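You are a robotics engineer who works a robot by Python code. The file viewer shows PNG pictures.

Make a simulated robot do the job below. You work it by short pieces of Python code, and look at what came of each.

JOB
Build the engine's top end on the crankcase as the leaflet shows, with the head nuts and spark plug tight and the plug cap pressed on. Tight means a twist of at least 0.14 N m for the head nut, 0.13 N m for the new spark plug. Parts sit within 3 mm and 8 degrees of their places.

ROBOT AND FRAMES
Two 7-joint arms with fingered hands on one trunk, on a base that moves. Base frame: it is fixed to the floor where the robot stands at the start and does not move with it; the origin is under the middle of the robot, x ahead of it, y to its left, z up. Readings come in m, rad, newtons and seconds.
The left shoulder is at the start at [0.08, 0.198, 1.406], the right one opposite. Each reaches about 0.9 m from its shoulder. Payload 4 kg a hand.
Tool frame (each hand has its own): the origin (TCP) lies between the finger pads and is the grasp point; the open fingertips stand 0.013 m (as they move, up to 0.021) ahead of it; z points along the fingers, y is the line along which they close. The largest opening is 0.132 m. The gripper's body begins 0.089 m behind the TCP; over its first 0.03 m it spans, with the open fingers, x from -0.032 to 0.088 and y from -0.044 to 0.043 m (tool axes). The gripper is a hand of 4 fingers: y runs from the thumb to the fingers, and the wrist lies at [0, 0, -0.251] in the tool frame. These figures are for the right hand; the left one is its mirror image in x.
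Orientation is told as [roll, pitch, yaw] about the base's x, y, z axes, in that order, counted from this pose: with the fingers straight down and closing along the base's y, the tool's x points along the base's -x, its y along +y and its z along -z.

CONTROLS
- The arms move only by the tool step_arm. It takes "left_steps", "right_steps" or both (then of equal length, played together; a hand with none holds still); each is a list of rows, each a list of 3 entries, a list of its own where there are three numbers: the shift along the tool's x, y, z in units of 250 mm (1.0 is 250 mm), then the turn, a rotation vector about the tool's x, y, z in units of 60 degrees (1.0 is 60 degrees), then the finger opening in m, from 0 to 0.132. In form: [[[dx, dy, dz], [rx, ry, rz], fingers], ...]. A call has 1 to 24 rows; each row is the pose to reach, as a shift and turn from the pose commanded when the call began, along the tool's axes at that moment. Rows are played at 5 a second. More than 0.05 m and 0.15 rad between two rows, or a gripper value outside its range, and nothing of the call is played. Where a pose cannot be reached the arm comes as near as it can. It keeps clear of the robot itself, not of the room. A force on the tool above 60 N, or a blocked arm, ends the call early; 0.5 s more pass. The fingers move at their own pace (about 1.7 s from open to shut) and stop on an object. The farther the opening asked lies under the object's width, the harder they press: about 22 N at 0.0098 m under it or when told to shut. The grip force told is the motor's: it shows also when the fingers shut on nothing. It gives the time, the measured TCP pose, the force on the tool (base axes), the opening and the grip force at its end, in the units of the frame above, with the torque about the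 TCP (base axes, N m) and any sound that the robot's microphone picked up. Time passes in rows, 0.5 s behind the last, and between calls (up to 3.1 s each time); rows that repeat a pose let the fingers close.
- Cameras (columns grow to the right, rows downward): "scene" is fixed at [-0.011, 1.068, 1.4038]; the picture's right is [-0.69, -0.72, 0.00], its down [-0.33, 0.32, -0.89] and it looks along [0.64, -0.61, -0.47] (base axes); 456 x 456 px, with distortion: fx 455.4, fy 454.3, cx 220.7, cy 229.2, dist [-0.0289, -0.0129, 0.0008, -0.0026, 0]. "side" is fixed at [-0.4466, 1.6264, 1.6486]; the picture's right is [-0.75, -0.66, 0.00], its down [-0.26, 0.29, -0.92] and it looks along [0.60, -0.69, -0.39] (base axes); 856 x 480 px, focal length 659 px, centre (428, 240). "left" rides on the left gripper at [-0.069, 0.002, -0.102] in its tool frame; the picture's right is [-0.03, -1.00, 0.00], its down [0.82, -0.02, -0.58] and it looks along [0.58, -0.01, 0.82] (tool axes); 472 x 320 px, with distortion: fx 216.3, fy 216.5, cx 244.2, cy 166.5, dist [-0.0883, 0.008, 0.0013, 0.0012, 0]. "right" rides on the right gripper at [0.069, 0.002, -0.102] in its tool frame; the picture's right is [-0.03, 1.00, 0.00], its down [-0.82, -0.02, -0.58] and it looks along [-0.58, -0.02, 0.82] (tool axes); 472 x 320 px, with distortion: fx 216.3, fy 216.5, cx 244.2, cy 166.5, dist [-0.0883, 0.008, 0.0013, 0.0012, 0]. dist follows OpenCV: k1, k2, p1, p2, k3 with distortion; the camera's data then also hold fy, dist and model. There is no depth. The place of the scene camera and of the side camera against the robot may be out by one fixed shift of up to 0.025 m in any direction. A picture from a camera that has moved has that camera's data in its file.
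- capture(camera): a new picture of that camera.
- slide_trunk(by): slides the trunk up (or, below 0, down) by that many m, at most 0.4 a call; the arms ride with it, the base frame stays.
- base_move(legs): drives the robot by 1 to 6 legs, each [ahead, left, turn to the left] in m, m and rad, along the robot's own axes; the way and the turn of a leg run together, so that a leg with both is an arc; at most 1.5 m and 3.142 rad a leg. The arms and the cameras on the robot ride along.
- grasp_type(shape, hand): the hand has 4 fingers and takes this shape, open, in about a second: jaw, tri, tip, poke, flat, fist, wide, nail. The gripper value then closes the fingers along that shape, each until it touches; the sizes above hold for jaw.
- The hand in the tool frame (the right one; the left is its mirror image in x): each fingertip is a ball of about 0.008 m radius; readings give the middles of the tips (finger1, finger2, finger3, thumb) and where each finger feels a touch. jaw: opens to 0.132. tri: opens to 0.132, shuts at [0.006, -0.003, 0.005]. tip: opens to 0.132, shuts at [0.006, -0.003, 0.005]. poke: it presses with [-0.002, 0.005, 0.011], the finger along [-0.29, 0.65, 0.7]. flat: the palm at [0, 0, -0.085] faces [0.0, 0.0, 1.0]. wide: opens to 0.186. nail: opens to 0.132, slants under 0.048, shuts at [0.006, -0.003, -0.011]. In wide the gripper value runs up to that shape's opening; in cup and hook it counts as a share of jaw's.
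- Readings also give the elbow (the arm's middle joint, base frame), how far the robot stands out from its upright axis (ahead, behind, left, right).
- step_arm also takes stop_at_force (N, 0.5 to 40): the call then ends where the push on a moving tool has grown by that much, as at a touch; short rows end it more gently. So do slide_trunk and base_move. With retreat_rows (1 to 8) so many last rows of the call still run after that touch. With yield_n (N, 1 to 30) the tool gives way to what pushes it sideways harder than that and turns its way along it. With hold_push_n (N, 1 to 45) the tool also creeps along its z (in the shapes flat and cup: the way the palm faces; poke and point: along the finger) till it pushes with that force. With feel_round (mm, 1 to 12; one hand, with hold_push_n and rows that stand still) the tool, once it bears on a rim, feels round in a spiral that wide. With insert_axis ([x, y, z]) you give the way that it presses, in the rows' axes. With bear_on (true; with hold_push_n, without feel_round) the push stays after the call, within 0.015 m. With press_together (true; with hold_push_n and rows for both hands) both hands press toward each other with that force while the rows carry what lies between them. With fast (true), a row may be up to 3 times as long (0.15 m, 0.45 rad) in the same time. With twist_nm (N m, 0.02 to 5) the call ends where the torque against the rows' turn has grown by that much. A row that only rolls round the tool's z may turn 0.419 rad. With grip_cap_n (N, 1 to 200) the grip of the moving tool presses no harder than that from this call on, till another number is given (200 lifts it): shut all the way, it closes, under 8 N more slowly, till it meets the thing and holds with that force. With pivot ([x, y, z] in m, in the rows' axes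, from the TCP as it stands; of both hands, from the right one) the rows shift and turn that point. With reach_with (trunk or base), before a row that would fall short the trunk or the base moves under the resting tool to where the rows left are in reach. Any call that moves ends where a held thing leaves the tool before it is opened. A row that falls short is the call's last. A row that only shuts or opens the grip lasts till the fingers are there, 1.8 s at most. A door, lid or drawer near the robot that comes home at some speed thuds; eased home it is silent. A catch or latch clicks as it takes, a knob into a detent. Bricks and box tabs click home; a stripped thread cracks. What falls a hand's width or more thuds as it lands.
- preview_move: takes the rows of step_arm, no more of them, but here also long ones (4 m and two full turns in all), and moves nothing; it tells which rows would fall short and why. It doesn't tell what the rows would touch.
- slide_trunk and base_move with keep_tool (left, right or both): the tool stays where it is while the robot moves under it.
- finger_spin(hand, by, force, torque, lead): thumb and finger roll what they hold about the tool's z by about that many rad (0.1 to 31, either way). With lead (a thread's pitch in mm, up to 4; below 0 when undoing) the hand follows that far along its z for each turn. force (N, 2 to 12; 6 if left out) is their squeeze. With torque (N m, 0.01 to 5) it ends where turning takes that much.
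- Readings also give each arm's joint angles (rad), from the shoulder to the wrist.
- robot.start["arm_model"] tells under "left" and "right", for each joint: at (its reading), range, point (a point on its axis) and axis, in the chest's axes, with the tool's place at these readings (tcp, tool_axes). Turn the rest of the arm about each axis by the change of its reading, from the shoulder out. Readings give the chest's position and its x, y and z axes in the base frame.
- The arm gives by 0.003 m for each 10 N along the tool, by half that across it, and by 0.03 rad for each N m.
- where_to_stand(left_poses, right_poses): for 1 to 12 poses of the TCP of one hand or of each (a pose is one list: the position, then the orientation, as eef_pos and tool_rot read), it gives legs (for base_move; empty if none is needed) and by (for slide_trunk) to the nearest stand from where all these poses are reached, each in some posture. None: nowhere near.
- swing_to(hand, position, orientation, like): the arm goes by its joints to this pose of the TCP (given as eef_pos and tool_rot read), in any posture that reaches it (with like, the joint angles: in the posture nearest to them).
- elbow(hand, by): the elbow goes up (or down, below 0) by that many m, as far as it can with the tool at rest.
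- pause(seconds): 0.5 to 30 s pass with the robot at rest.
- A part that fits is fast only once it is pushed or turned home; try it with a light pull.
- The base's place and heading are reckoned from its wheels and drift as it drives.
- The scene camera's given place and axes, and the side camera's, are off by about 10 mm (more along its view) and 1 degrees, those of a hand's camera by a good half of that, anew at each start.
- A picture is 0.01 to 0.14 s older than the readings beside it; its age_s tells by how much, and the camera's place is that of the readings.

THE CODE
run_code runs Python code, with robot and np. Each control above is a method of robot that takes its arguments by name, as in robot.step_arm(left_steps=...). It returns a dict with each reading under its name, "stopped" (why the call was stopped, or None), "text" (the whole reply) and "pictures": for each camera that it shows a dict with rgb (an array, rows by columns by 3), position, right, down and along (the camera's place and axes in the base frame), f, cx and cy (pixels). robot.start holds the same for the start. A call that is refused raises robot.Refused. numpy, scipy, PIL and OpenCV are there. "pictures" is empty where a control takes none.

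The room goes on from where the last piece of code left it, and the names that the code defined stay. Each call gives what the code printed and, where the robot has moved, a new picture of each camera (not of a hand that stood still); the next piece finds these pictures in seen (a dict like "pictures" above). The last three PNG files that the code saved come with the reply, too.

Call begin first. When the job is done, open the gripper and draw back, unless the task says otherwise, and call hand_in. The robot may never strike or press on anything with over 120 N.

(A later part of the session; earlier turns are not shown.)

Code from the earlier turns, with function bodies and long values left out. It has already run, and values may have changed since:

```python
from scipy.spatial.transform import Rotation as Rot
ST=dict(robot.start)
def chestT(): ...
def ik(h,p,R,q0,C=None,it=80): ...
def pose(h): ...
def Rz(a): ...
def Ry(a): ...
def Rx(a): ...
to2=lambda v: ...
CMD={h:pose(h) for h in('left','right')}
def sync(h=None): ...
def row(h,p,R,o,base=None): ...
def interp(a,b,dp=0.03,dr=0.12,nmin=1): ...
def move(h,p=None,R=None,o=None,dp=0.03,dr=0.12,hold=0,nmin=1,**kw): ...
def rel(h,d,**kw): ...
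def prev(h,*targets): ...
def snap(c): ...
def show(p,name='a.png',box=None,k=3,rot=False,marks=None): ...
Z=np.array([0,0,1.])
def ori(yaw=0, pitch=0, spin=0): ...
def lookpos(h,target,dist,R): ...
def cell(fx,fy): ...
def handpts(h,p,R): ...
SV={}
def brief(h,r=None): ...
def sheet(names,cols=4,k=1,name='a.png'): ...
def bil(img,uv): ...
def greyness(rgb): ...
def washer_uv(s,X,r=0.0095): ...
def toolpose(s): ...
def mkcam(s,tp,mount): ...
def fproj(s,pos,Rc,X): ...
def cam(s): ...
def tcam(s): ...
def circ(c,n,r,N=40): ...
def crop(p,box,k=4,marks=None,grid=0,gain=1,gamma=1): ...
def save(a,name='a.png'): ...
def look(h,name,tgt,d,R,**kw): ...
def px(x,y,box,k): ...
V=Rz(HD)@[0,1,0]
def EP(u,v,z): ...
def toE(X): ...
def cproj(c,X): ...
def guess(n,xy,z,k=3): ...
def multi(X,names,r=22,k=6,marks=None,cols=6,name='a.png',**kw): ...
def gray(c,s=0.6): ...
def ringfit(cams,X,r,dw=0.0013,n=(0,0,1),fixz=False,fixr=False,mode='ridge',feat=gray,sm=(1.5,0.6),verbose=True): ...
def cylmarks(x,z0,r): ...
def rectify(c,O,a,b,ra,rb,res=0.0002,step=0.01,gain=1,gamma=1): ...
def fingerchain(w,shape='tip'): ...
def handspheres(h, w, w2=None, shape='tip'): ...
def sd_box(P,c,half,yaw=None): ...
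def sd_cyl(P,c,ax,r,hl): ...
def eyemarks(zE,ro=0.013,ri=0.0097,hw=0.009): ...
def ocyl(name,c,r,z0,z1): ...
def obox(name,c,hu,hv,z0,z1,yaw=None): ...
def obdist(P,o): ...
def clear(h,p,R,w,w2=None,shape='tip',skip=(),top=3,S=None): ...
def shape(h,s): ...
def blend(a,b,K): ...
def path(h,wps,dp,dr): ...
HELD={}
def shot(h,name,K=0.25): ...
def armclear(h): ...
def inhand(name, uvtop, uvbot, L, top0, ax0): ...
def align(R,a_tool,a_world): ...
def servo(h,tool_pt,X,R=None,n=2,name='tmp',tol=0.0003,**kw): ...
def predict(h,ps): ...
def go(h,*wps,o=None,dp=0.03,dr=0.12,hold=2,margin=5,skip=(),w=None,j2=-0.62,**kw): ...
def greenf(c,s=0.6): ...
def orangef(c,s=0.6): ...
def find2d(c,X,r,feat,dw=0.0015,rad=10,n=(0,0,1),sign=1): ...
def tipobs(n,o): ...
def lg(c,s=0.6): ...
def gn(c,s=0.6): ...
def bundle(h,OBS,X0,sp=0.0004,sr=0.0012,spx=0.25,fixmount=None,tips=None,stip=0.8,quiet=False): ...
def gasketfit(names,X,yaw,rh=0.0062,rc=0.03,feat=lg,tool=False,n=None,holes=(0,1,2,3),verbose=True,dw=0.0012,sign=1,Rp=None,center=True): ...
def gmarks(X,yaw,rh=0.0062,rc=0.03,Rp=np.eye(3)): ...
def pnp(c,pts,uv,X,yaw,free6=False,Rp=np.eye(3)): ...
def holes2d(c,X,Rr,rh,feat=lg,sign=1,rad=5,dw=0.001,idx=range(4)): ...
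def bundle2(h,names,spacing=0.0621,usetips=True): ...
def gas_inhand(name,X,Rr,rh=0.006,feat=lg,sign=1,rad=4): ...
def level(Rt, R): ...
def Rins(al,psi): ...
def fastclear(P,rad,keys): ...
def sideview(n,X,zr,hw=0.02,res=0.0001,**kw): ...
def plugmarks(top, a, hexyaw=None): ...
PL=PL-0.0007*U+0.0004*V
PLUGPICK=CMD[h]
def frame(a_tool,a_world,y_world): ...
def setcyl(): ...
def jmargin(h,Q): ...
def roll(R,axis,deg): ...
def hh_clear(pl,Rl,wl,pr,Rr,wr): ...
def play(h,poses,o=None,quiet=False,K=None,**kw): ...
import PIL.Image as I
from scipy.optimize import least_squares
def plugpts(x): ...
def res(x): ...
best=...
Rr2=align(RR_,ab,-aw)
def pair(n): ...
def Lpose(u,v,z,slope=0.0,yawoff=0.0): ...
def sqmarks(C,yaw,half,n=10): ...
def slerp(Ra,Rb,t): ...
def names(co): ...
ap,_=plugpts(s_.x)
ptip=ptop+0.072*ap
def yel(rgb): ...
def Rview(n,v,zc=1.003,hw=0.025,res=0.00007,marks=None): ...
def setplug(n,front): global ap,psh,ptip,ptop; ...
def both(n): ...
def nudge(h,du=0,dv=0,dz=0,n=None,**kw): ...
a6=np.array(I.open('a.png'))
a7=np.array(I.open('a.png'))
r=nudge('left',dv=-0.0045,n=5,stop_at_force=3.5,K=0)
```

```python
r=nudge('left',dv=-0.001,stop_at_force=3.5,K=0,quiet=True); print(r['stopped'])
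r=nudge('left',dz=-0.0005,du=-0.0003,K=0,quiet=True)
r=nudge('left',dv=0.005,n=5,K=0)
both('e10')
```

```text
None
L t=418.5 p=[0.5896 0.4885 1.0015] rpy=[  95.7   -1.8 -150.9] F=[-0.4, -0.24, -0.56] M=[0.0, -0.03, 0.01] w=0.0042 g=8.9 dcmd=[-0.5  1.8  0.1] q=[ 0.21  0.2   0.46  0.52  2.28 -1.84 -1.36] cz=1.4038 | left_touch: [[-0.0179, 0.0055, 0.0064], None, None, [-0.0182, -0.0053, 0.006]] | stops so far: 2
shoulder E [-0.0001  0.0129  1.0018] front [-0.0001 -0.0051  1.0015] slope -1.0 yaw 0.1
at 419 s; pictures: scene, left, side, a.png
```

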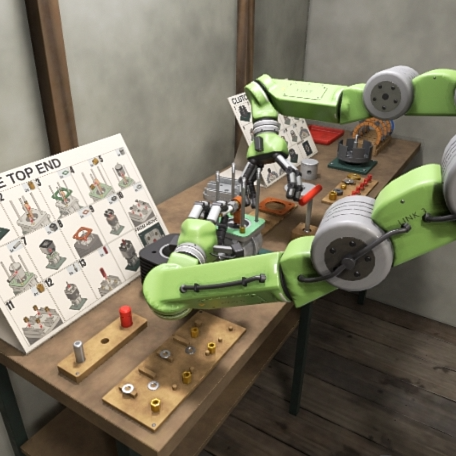

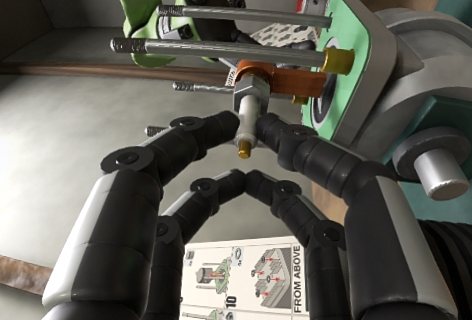

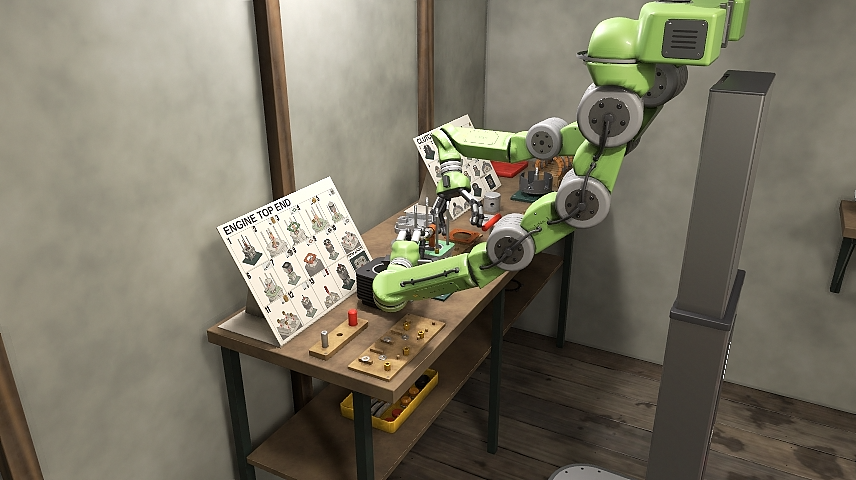

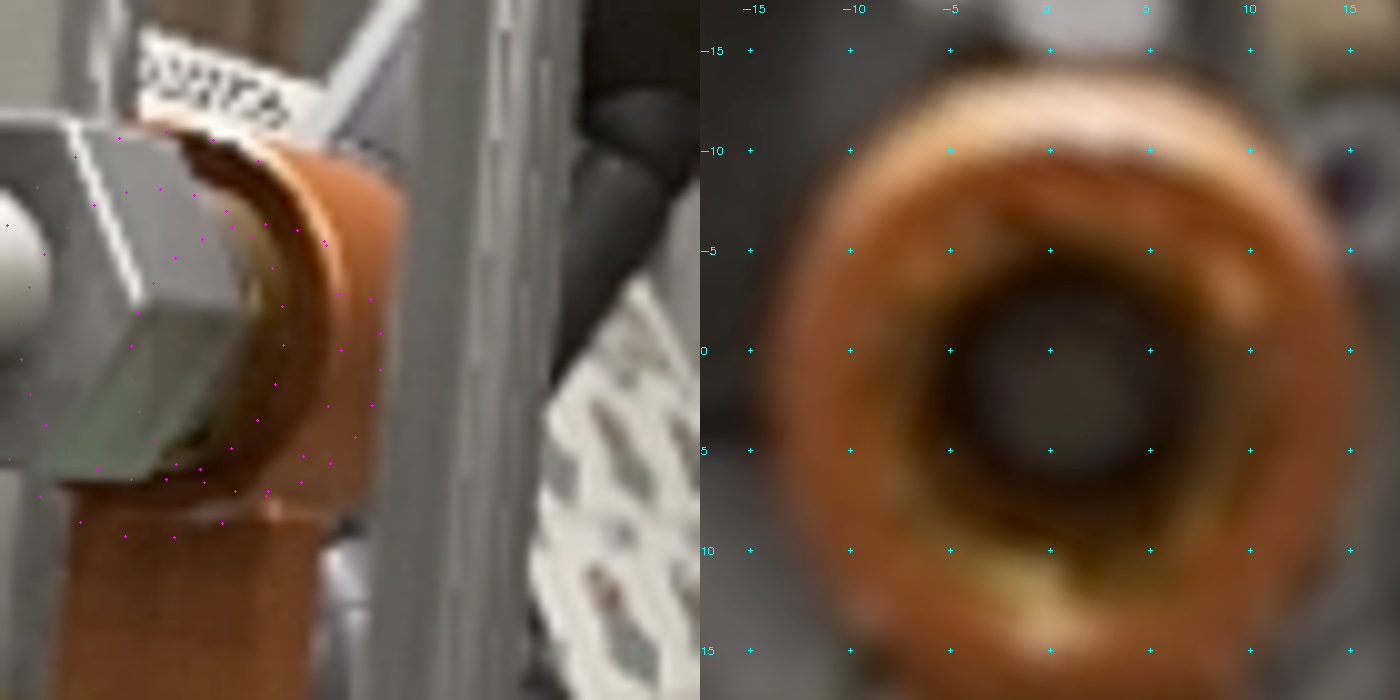

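```python
r=nudge('left',dz=0.0006,du=0.0006,K=0,quiet=True)
r=nudge('left',dv=-0.0055,n=5,stop_at_force=3.5,K=0,quiet=True); print(r['stopped'])
both('e11'); a6=np.array(I.open('a.png'))
r=nudge('left',dv=0.005,n=5,K=0)
both('e12'); a7=np.array(I.open('a.png')); save(np.vstack([a6,a7]),'a.png')
```

```text
L t=421.0 p=[0.5922 0.4829 1.0021] rpy=[  95.7   -1.8 -150.9] F=[-0.6, 3.17, -0.92] M=[0.04, 0.01, -0.01] w=0.005 g=13.1 dcmd=[ 0.2  1.4 -0.1] q=[ 0.2   0.2   0.46  0.52  2.28 -1.82 -1.37] cz=1.4038 STOP: stopped in row 7 (left hand): the force on the tool changed by as much as was asked; the commanded pose now lies on the row's line, as far along as the tool got | left_touch: [[-0.0169, 0.006, 0.0055], None, None, [-0.0179, -0.0063, 0.0047]] | stops so far: 2
stopped in row 7 (left hand): the force on the tool changed by as much as was asked; the commanded pose now lies on the row's line, as far along as the tool got
shoulder E [0.0007 0.009  1.0022] front [ 0.0008 -0.0089  1.0019] slope -0.9 yaw 0.1
L t=422.5 p=[0.5914 0.4886 1.001 ] rpy=[  95.7   -1.8 -150.9] F=[0.14, 0.38, -0.34] M=[0.04, -0.03, 0.0] w=0.0043 g=9.2 dcmd=[ 0.6  0.5 -1. ] q=[ 0.21  0.21  0.46  0.51  2.28 -1.84 -1.36] cz=1.4038 | left_touch: [[-0.0172, 0.0055, 0.0059], None, None, [-0.0181, -0.0058, 0.0061]] | stops so far: 2
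shoulder E [0.0007 0.0139 1.0019] front [ 0.0007 -0.0041  1.0016] slope -0.9 yaw 0.1
at 423 s; pictures: scene, side, a.png
```

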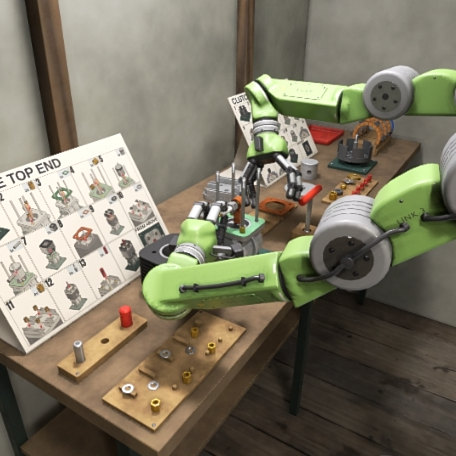

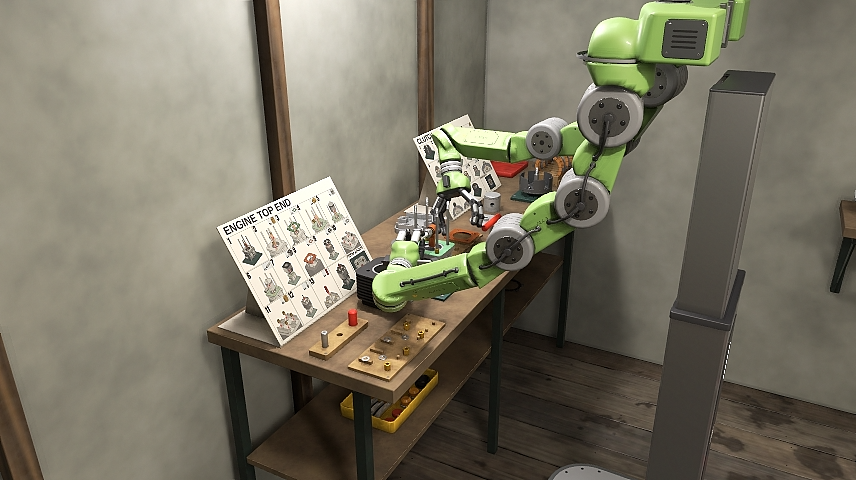

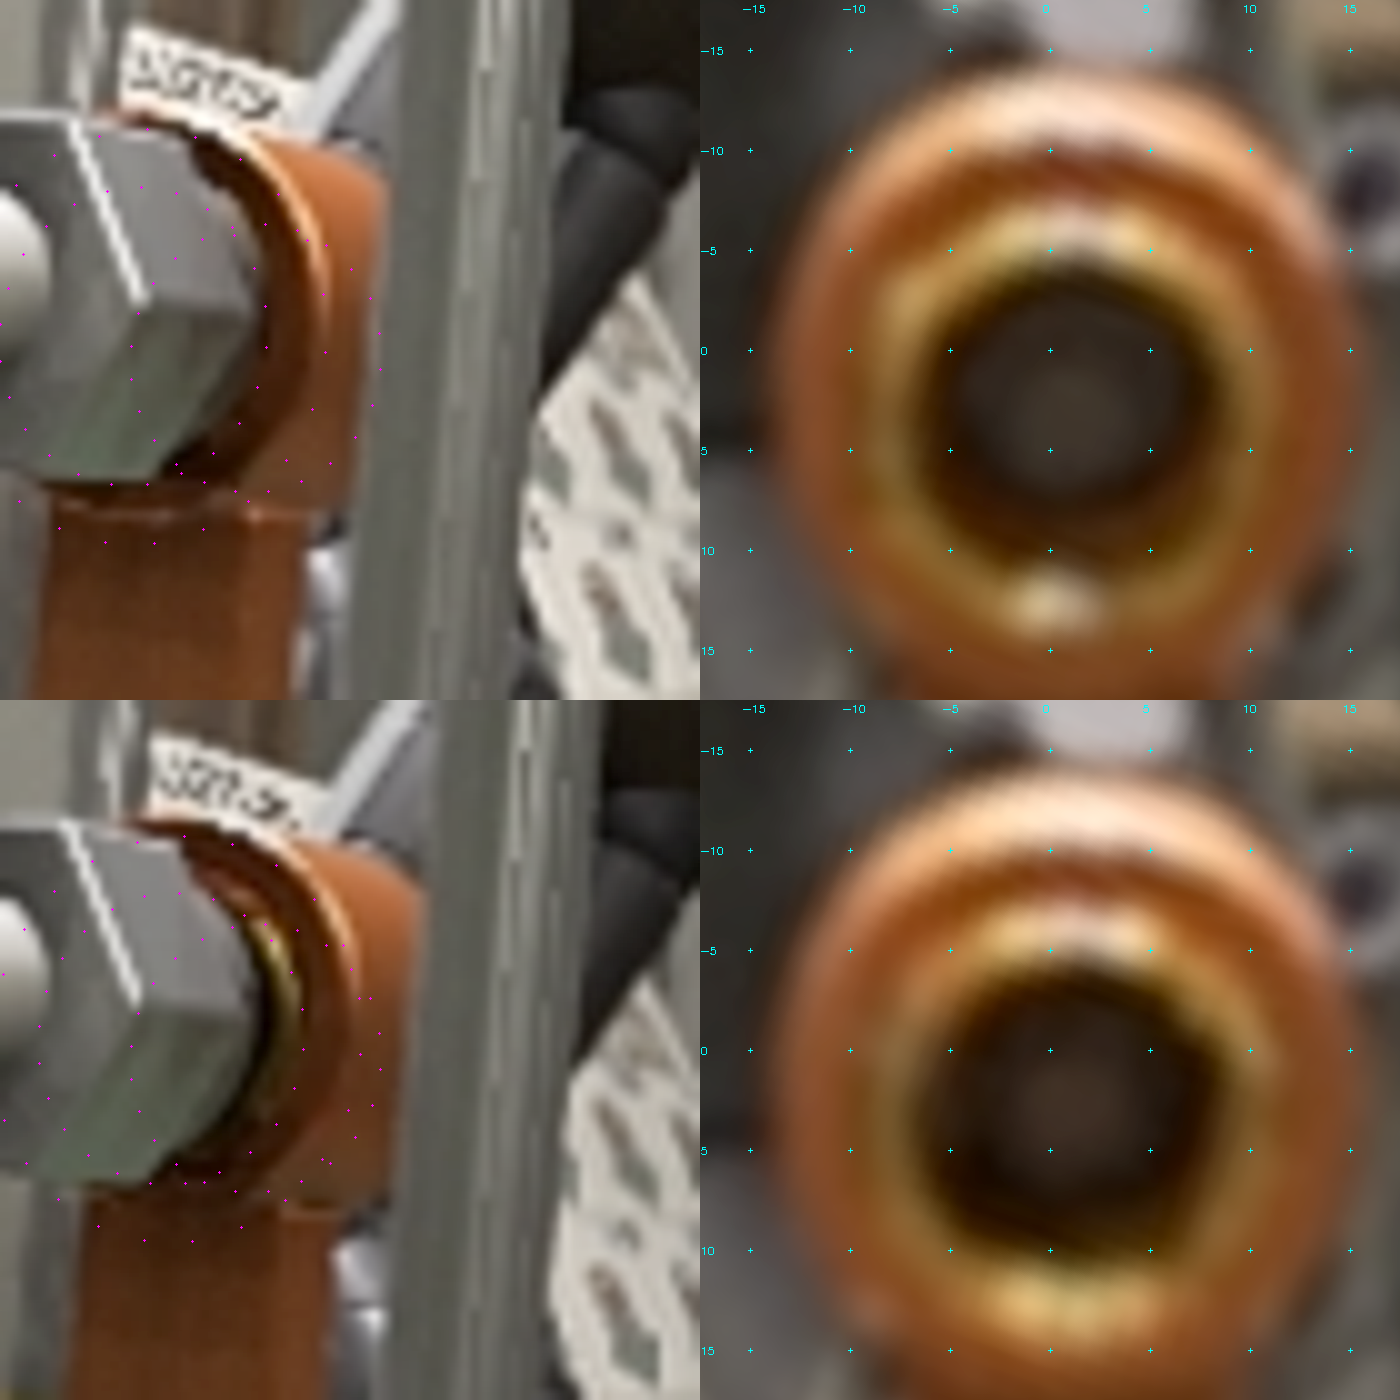

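```python
r=nudge('left',dv=0.006,n=6,K=0,quiet=True)
both('e13'); a6=np.array(I.open('a.png'))
r=nudge('left',dv=0.012,n=6,K=0)
both('e14'); a7=np.array(I.open('a.png')); save(np.vstack([a6,a7]),'a.png')
```

```text
shoulder E [0.0006 0.0196 1.0021] front [0.0006 0.0016 1.0018] slope -1.0 yaw 0.1
L t=425.9 p=[0.5861 0.5071 1.0012] rpy=[  95.7   -1.8 -150.9] F=[-0.12, -0.02, -0.03] M=[0.03, -0.04, -0.01] w=0.0043 g=9.1 dcmd=[-0.6  2.  -0.7] q=[ 0.26  0.22  0.44  0.5   2.29 -1.89 -1.34] cz=1.4038 | left_touch: [[-0.0176, 0.0058, 0.0066], None, None, [-0.0178, -0.006, 0.0055]] | stops so far: 2
shoulder E [0.0004 0.0317 1.0017] front [0.0004 0.0137 1.0014] slope -1.0 yaw 0.1
at 426 s; pictures: scene, left, side, a.png
```

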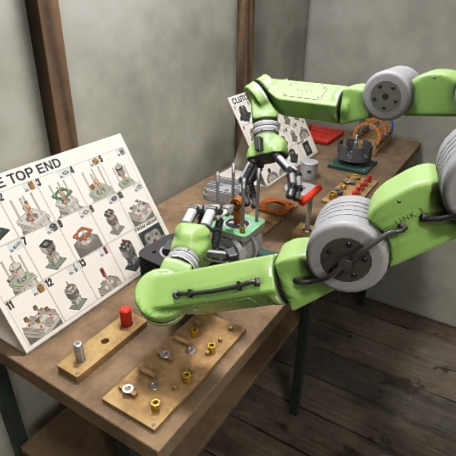

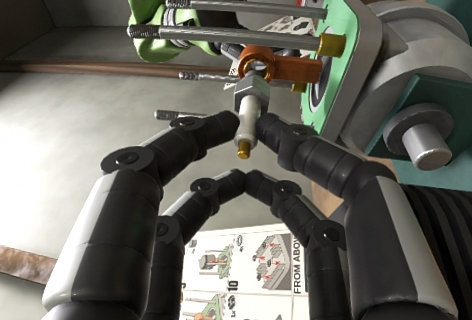

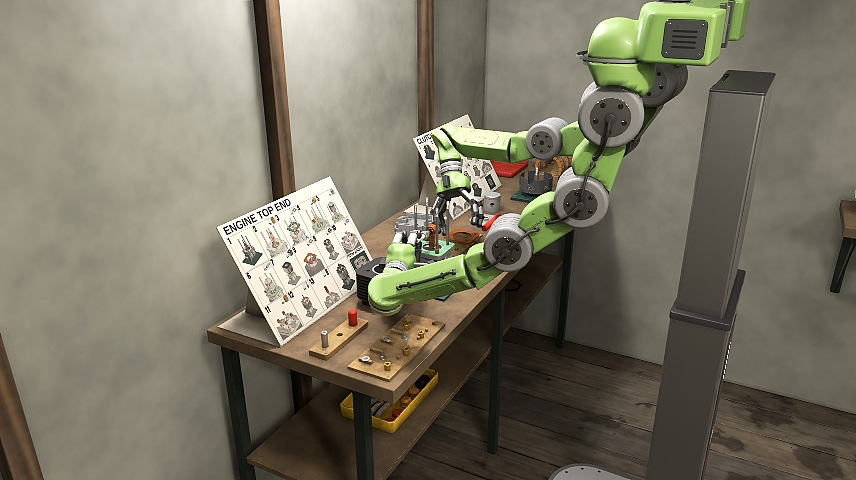

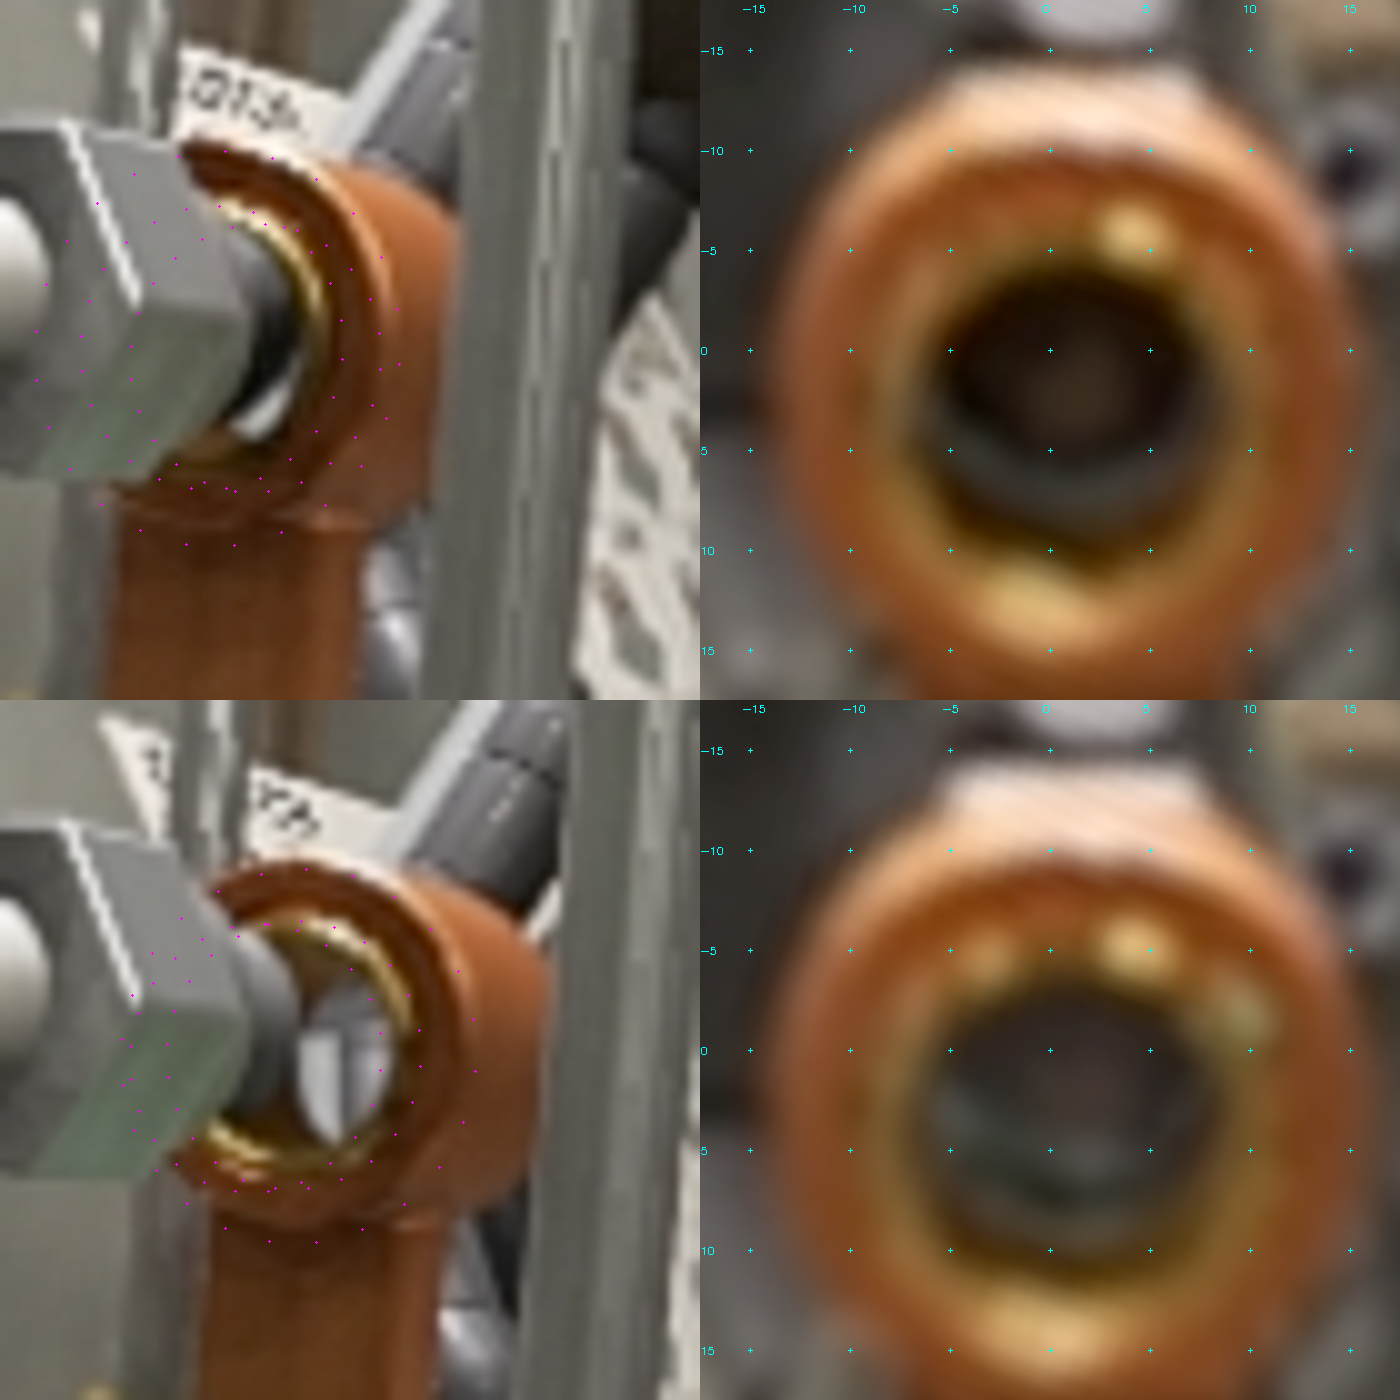

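```python
pc,Rc=CMD['left']
r=go('left',(pc+V*0.008+Z*0.01,Rc),(pc+V*0.012+Z*0.05,Rc),(pc+V*0.03+Z*0.12,Rc),dp=0.02,margin=3)
print(PL,PLUGPICK)
Rp=align(ori(0,20,-180),ap,-Z)
print(np.degrees(Rot.from_matrix(Rp@Rc.T).magnitude()))
PLxy=np.array([PL[0],PL[1],0])
p_ab=PLxy+Z*0.96-Rp@ptip
Q,e=predict('left',path('left',[(p_ab+Z*0.06,Rp),(p_ab,Rp)],0.03,0.12)); print(Q[::3].round(2),e)
```

```text
pred q [ 0.32 -0.01  0.79  0.76  2.29 -1.93 -0.94] err 0.0002
L t=428.0 p=[0.581  0.5359 1.1214] rpy=[  95.6   -1.8 -150.9] F=[-0.43, 0.24, -0.47] M=[0.06, -0.01, -0.03] w=0.0043 g=9.0 dcmd=[ 1.2  1.4 -0.1] q=[ 0.32 -0.    0.78  0.78  2.29 -1.92 -0.94] cz=1.4038 | left_touch: [[-0.0169, 0.0051, 0.0063], None, None, [-0.0176, -0.0061, 0.006]] | stops so far: 2
[0.5585 0.7843 0.924 ] (array([0.5735, 0.7873, 0.9156]), array([[ 0.9174,  0.221 ,  0.3309],
       [ 0.2077, -0.9753,  0.0756],
       [ 0.3394, -0.0006, -0.9406]]))
89.04087048612924
[[ 0.36  0.02  0.8   0.79  2.21 -1.98 -0.88]
 [ 0.43  0.1   0.87  0.8   1.98 -2.15 -0.77]
 [ 0.45  0.19  0.91  0.81  1.75 -2.29 -0.74]
 [ 0.42  0.27  0.88  0.86  1.45 -2.36 -0.79]
 [ 0.36  0.34  0.78  0.97  1.08 -2.34 -0.94]] 1.074101181071278e-05
at 428 s; pictures: scene, left, side
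```

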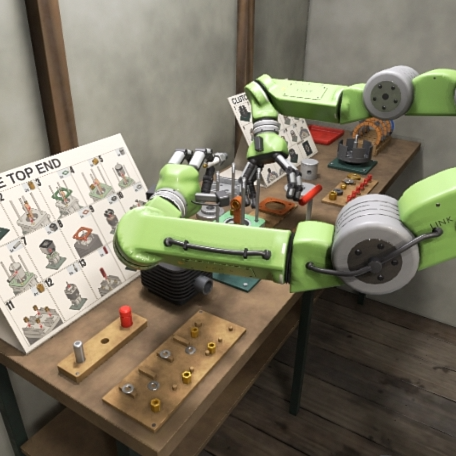

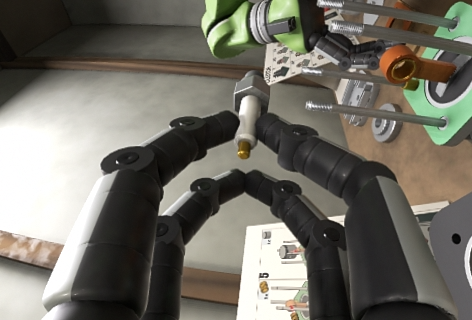

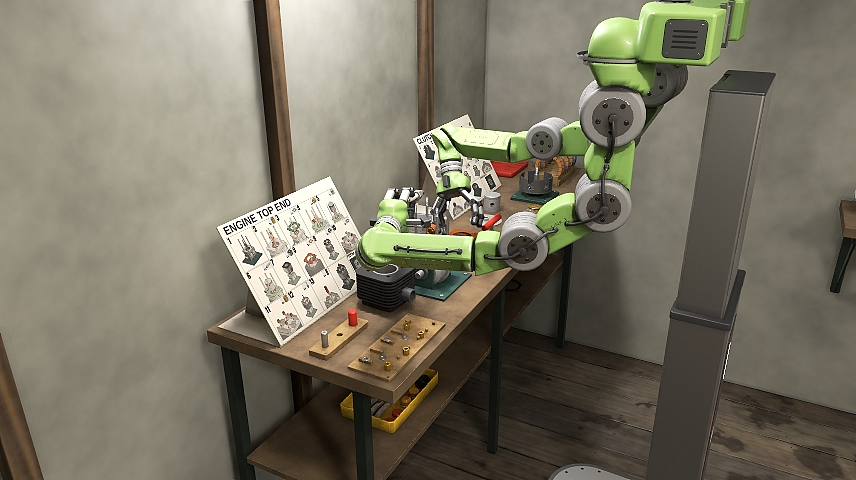

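```python
r=go('left',(p_ab+Z*0.06,Rp),(PLxy+Z*0.885-Rp@ptip,Rp),dp=0.025,dr=0.1)
shot('left','h0')
c=cam('h0'); pl,Rl_=c['tp']; aw=Rl_@ap
mk=np.vstack([circ(PLxy+Z*0.864,Z,0.0075,24),circ(pl+Rl_@ptip,aw,0.006,16)])
save(crop(SV['h0'],(204,20,304,170),k=7,marks=cproj(c,mk)),'a.png')
```

```text
pred q [ 0.36  0.34  0.46  1.    0.81 -1.9  -1.25] err 0.0
L t=433.3 p=[0.5703 0.7872 0.9474] rpy=[   7.   16. -165.] F=[-0.13, 0.39, -0.6] M=[-0.03, -0.03, 0.02] w=0.0049 g=8.8 dcmd=[-3.  -1.6  0.2] q=[ 0.36  0.3   0.51  0.99  0.81 -1.91 -1.25] cz=1.4038 | left_touch: [[-0.0171, 0.0047, 0.006], None, None, [-0.0169, -0.0053, 0.0048]] | stops so far: 2
at 433 s; pictures: scene, left, side, a.png
```

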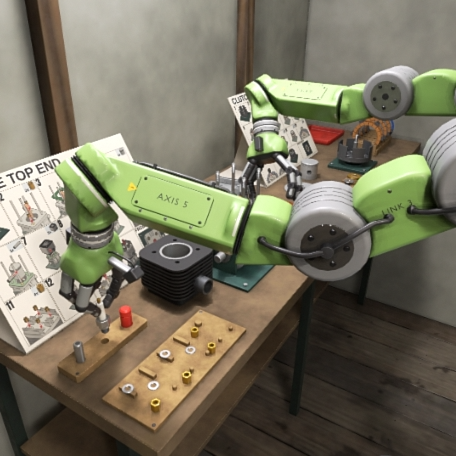

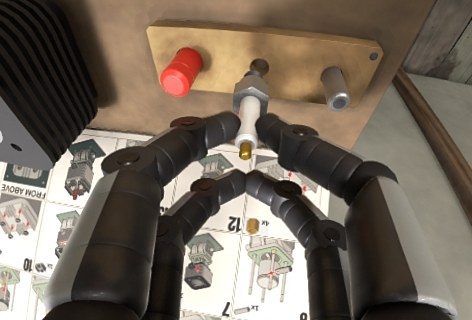

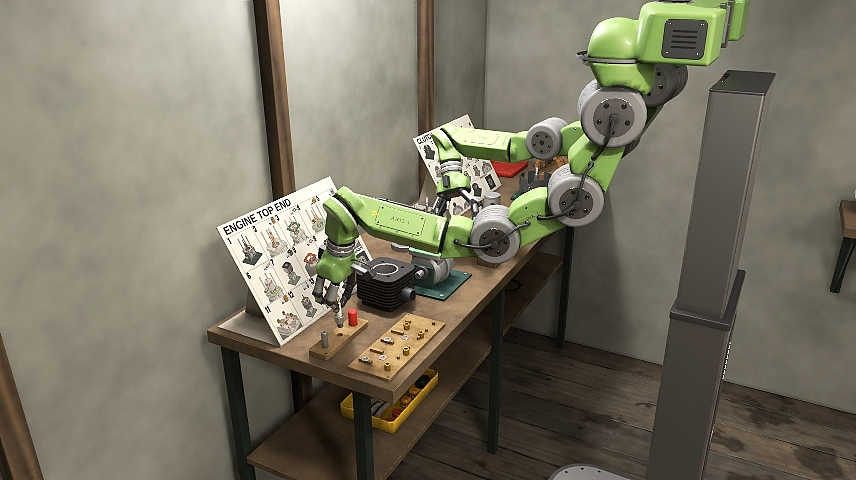

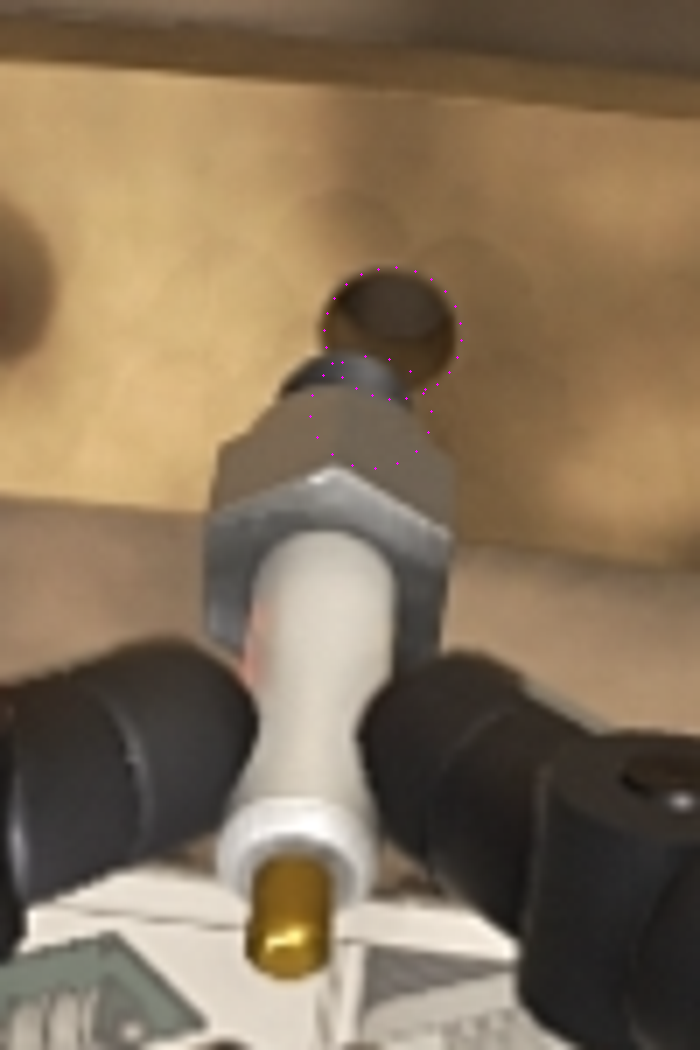

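```python
box=(204,20,304,170); cL=tcam('h0')
obs={'top':px(287,945,box,7),'h0':px(333,467,box,7),'h1':px(205,520,box,7),'h2':px(207,625,box,7),'h5':px(452,540,box,7),'b1':px(218,445,box,7)}
s_=least_squares(res,best.x); print(s_.cost,res(s_.x).round(1))
ap,_=plugpts(s_.x); ptop=s_.x[:3]; psh=ptop+0.06*ap; ptip=ptop+0.072*ap
print(ptop,ap,np.degrees(np.arctan2(-ap[0],ap[2])),np.degrees(np.arcsin(ap[1])))
Rp=align(ori(0,20,-180),ap,-Z)
servo('left',ptip,PLxy+Z*0.868,Rp,n=3,name='h1')
c=cam('h1'); pl,Rl_=c['tp']; aw=Rl_@ap
mk=np.vstack([circ(PLxy+Z*0.864,Z,0.0075,24),circ(pl+Rl_@ptip,aw,0.007,16)])
save(crop(SV['h1'],(224,50,284,110),k=12,marks=cproj(c,mk)),'a.png')
```

```text
2.7588700466596405 [-0.1  0.1  0.4 -1.1  0.  -0.8 -0.8  1.5  0.2 -0.2  0.3  0.3 -0.4  0.1 -0.1 -0.1]
[-0.0129  0.001  -0.0136] [-0.2276 -0.0638  0.9717] 13.181208720187827 -3.657930783400982
servo err est [ 0.  -0.   0.2] meas [ 0.  -0.1  0.5] F [-0.2, 0.5, -0.1]
at 434 s; pictures: scene, left, side, a.png
```

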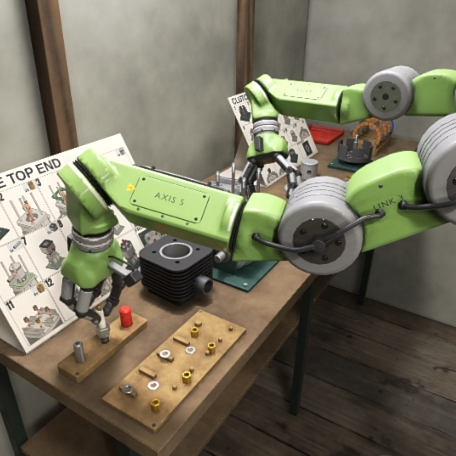

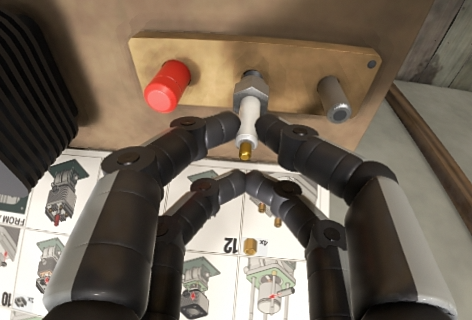

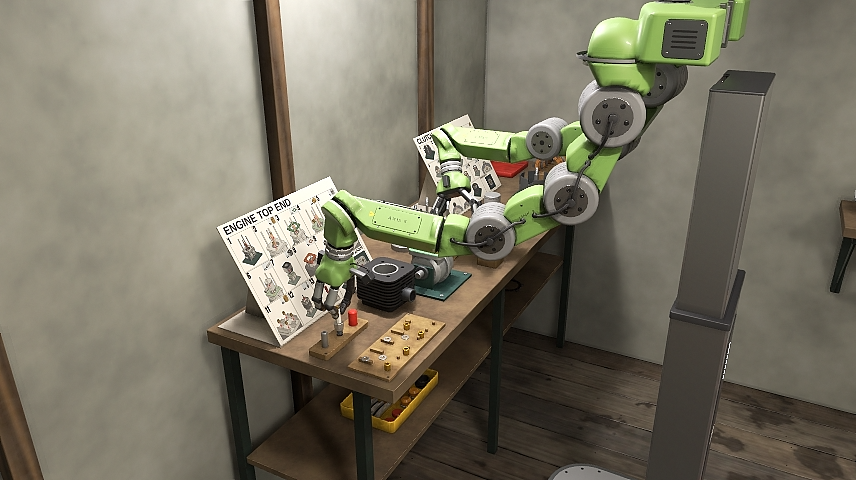

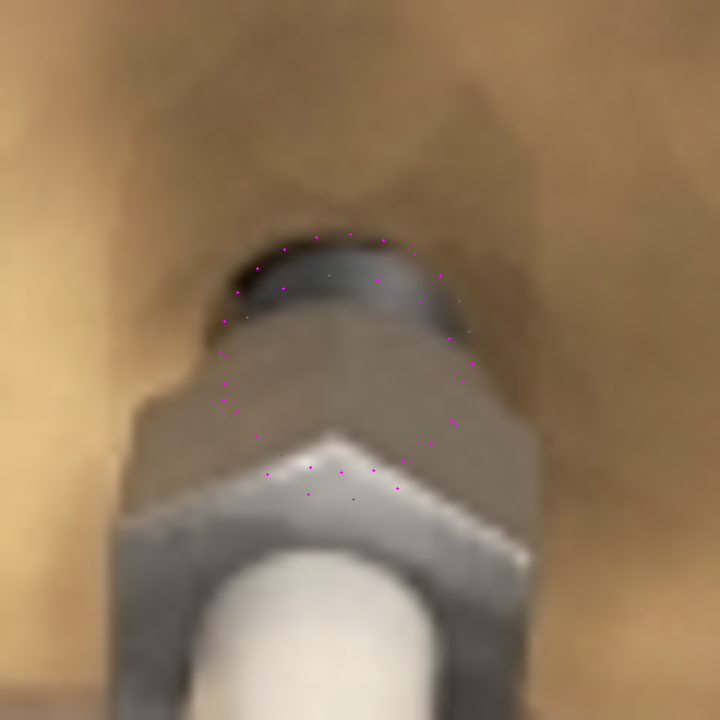

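```python
pc,Rc=CMD['left']; pc=pc+Rc[:,1]*0.0007
r=play('left',[(pc,Rc)]*2,quiet=True,K=0)
r=play('left',[(pc-Z*s,Rc) for s in np.arange(0.002,0.0181,0.002)]+[(pc-Z*0.018,Rc)],stop_at_force=3,K=0)
shot('left','h2'); c=cam('h2'); pl,Rl_=c['tp']; print('tip',pl+Rl_@ptip, 'shoulder',pl+Rl_@psh)
save(crop(SV['h2'],(204,40,304,170),k=7),'a.png')
```

```text
L t=436.2 p=[0.575  0.7889 0.9256] rpy=[   3.7   13.3 -166. ] F=[0.0, 0.7, 0.7] M=[0.01, 0.02, 0.0] w=0.0049 g=12.2 dcmd=[ 1.1  1.4 13.7] q=[ 0.33  0.36  0.45  0.92  0.71 -1.85 -1.26] cz=1.4038 STOP: stopped in row 4 (left hand): the force on the tool changed by as much as was asked; the commanded pose now lies on the row's line, as far along as the tool got | left_touch: [[-0.0164, 0.0051, 0.005], None, None, [-0.0173, -0.0059, 0.0048]] | stops so far: 2
tip [0.56   0.7854 0.864 ] shoulder [0.56   0.7854 0.876 ]
at 436 s; pictures: scene, left, side, a.png
```

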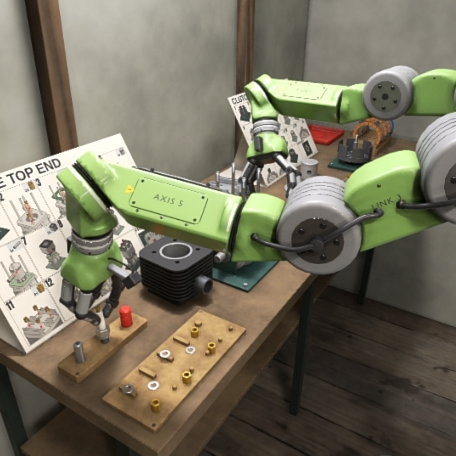

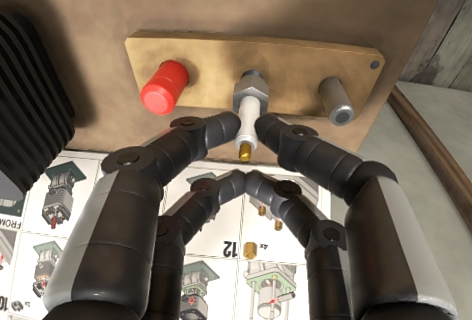

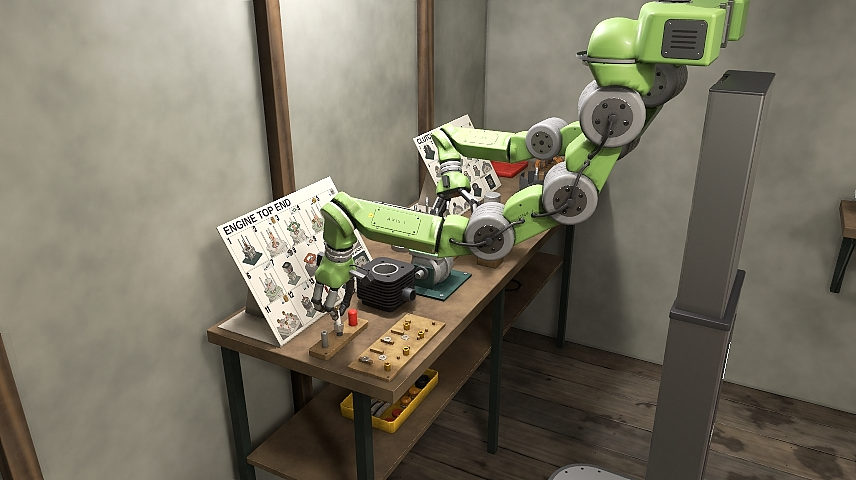

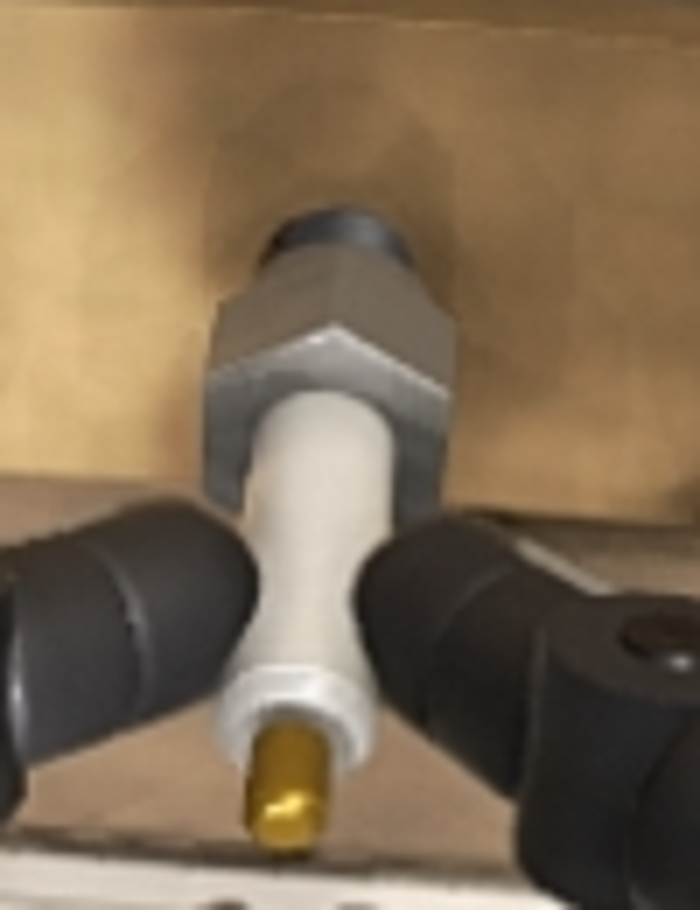

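```python
mk=np.vstack([circ(PLxy+Z*0.864,Z,0.0075,24),circ(pl+Rl_@ptip,Rl_@ap,0.007,16)])
a=crop(SV['h2'],(224,50,284,110),k=12,marks=cproj(c,mk))
r=nudge('left',dz=0.0015,K=0,quiet=True)
r=nudge('left',du=0.0012,dv=-0.0003,K=0,quiet=True)
shot('left','h3'); c=cam('h3'); pl,Rl_=c['tp']
mk=np.vstack([circ(PLxy+Z*0.864,Z,0.0075,24),circ(pl+Rl_@ptip,Rl_@ap,0.007,16)])
b=crop(SV['h3'],(224,50,284,110),k=12,marks=cproj(c,mk)); save(np.hstack([a,b]),'a.png')
r=nudge('left',dz=-0.016,n=10,stop_at_force=3,K=0)
shot('left','h4'); c=cam('h4'); pl,Rl_=c['tp']; print('tip',pl+Rl_@ptip, 'shoulder',pl+Rl_@psh)
save(crop(SV['h4'],(204,40,304,170),k=7),'b.png')
```

```text
L t=440.1 p=[0.5758 0.7891 0.9143] rpy=[   3.7   13.2 -166. ] F=[-0.5, 0.0, 2.8] M=[-0.03, 0.06, -0.04] w=0.0046 g=11.3 dcmd=[-0.6 -0.2  2.9] q=[ 0.33  0.38  0.42  0.91  0.69 -1.81 -1.29] cz=1.4038 STOP: stopped in row 10 (left hand): the force on the tool changed by as much as was asked; the commanded pose now lies on the row's line, as far along as the tool got | left_touch: [[-0.0164, 0.0063, 0.0051], None, None, [-0.0171, -0.0061, 0.0046]] | stops so far: 2
tip [0.5605 0.7855 0.8529] shoulder [0.5605 0.7855 0.8649]
at 440 s; pictures: scene, left, side, a.png, b.png
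```

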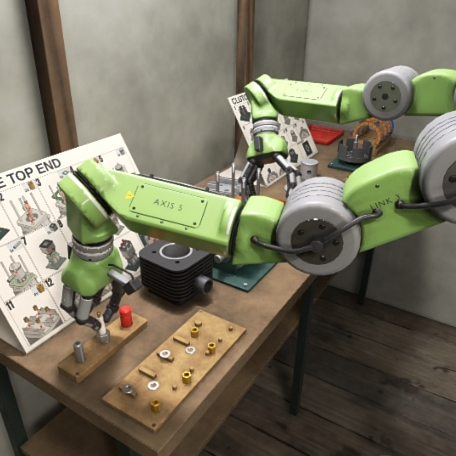

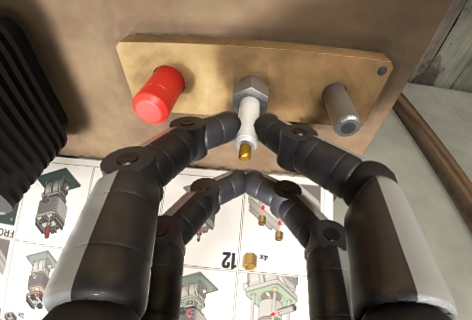

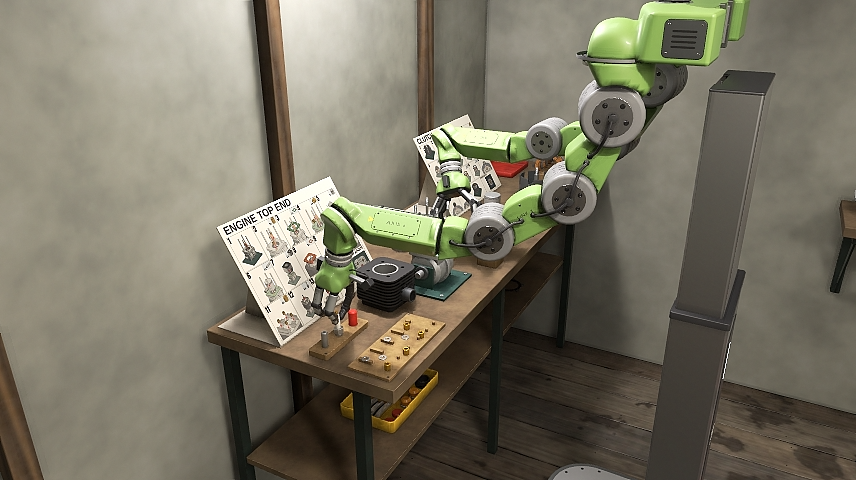

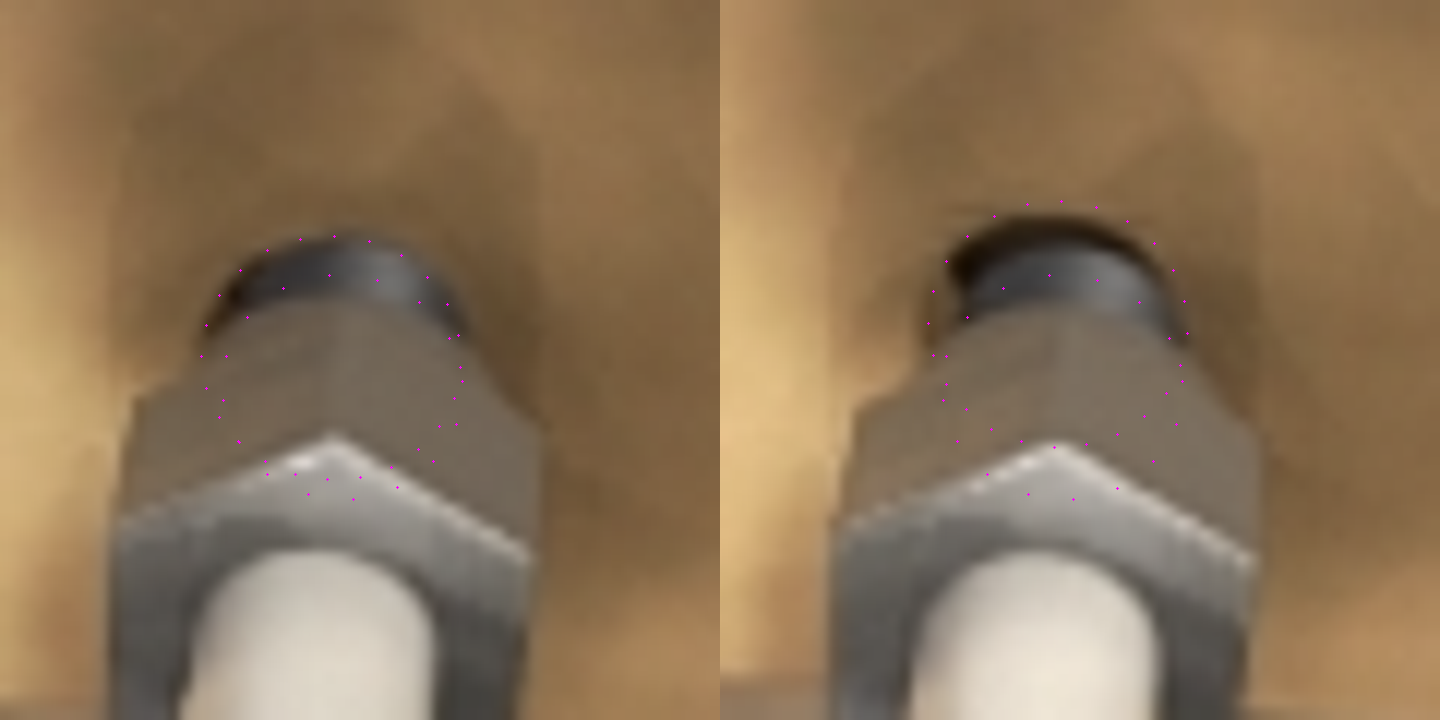

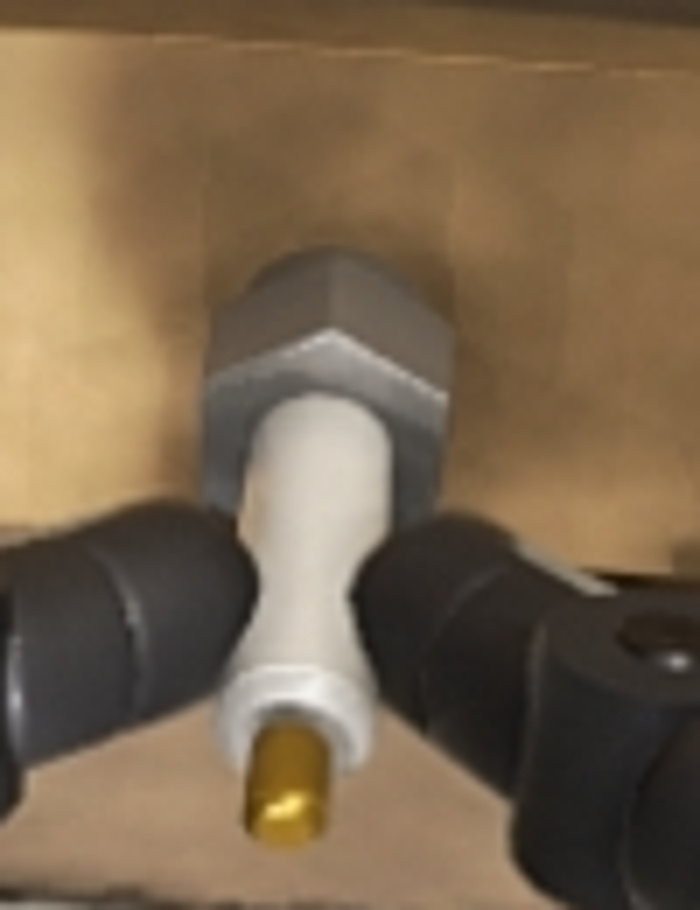

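```python
pc,Rc=CMD['left']
r=play('left',[(pc,Rc)]*5,o=0.036)
print(ST['left_fingertips'])
HELD['left']=None
r=play('left',[(pc+Z*s,Rc) for s in (0.004,0.012,0.025,0.045,0.07,0.07)])
shot('left','h5')
# right hand up
pc,Rc=CMD['right']
r=go('right',(EP(0.02,-0.125,1.15),slerp(Rc,Rr2,0.7)),margin=8)
shot('right','pi0')
```

```text
L t=442.3 p=[0.5757 0.7889 0.9138] rpy=[   3.8   13.3 -165.9] F=[-0.16, 0.11, 0.27] M=[0.02, 0.05, 0.03] w=0.0365 g=0.1 dcmd=[ 0.1 -0.4 -0.7] q=[ 0.33  0.38  0.42  0.91  0.69 -1.81 -1.29] cz=1.4038 | stops so far: 2
[[-0.0183, 0.0259, 0.0042], [0.0185, 0.0263, 0.0051], [0.0183, -0.0265, 0.0051], [-0.0173, -0.0259, 0.0051]]
L t=443.8 p=[0.5763 0.7889 0.9851] rpy=[   3.6   13.2 -166. ] F=[0.3, 0.5, 0.1] M=[-0.02, -0.04, -0.01] w=0.0366 g=0.0 dcmd=[ 0.7 -0.4  0.6] q=[ 0.33  0.34  0.59  0.95  0.82 -2.05 -1.14] cz=1.4038 | stops so far: 2
  pred q [ 0.12  0.34  1.2   0.46  2.56  2.69 -1.29] err 0.0
R t=445.5 p=[0.6342 0.3062 1.1524] rpy=[ -8.1 -28.6 118.7] F=[0.28, 0.28, 0.73] M=[-0.01, 0.01, 0.01] w=0.0885 g=0.0 dcmd=[-2.7  1.8  2.4] q=[ 0.12  0.32  1.21  0.48  2.55  2.71 -1.3 ] cz=1.4038 | stops so far: 2
at 446 s; pictures: scene, right, left, side
```

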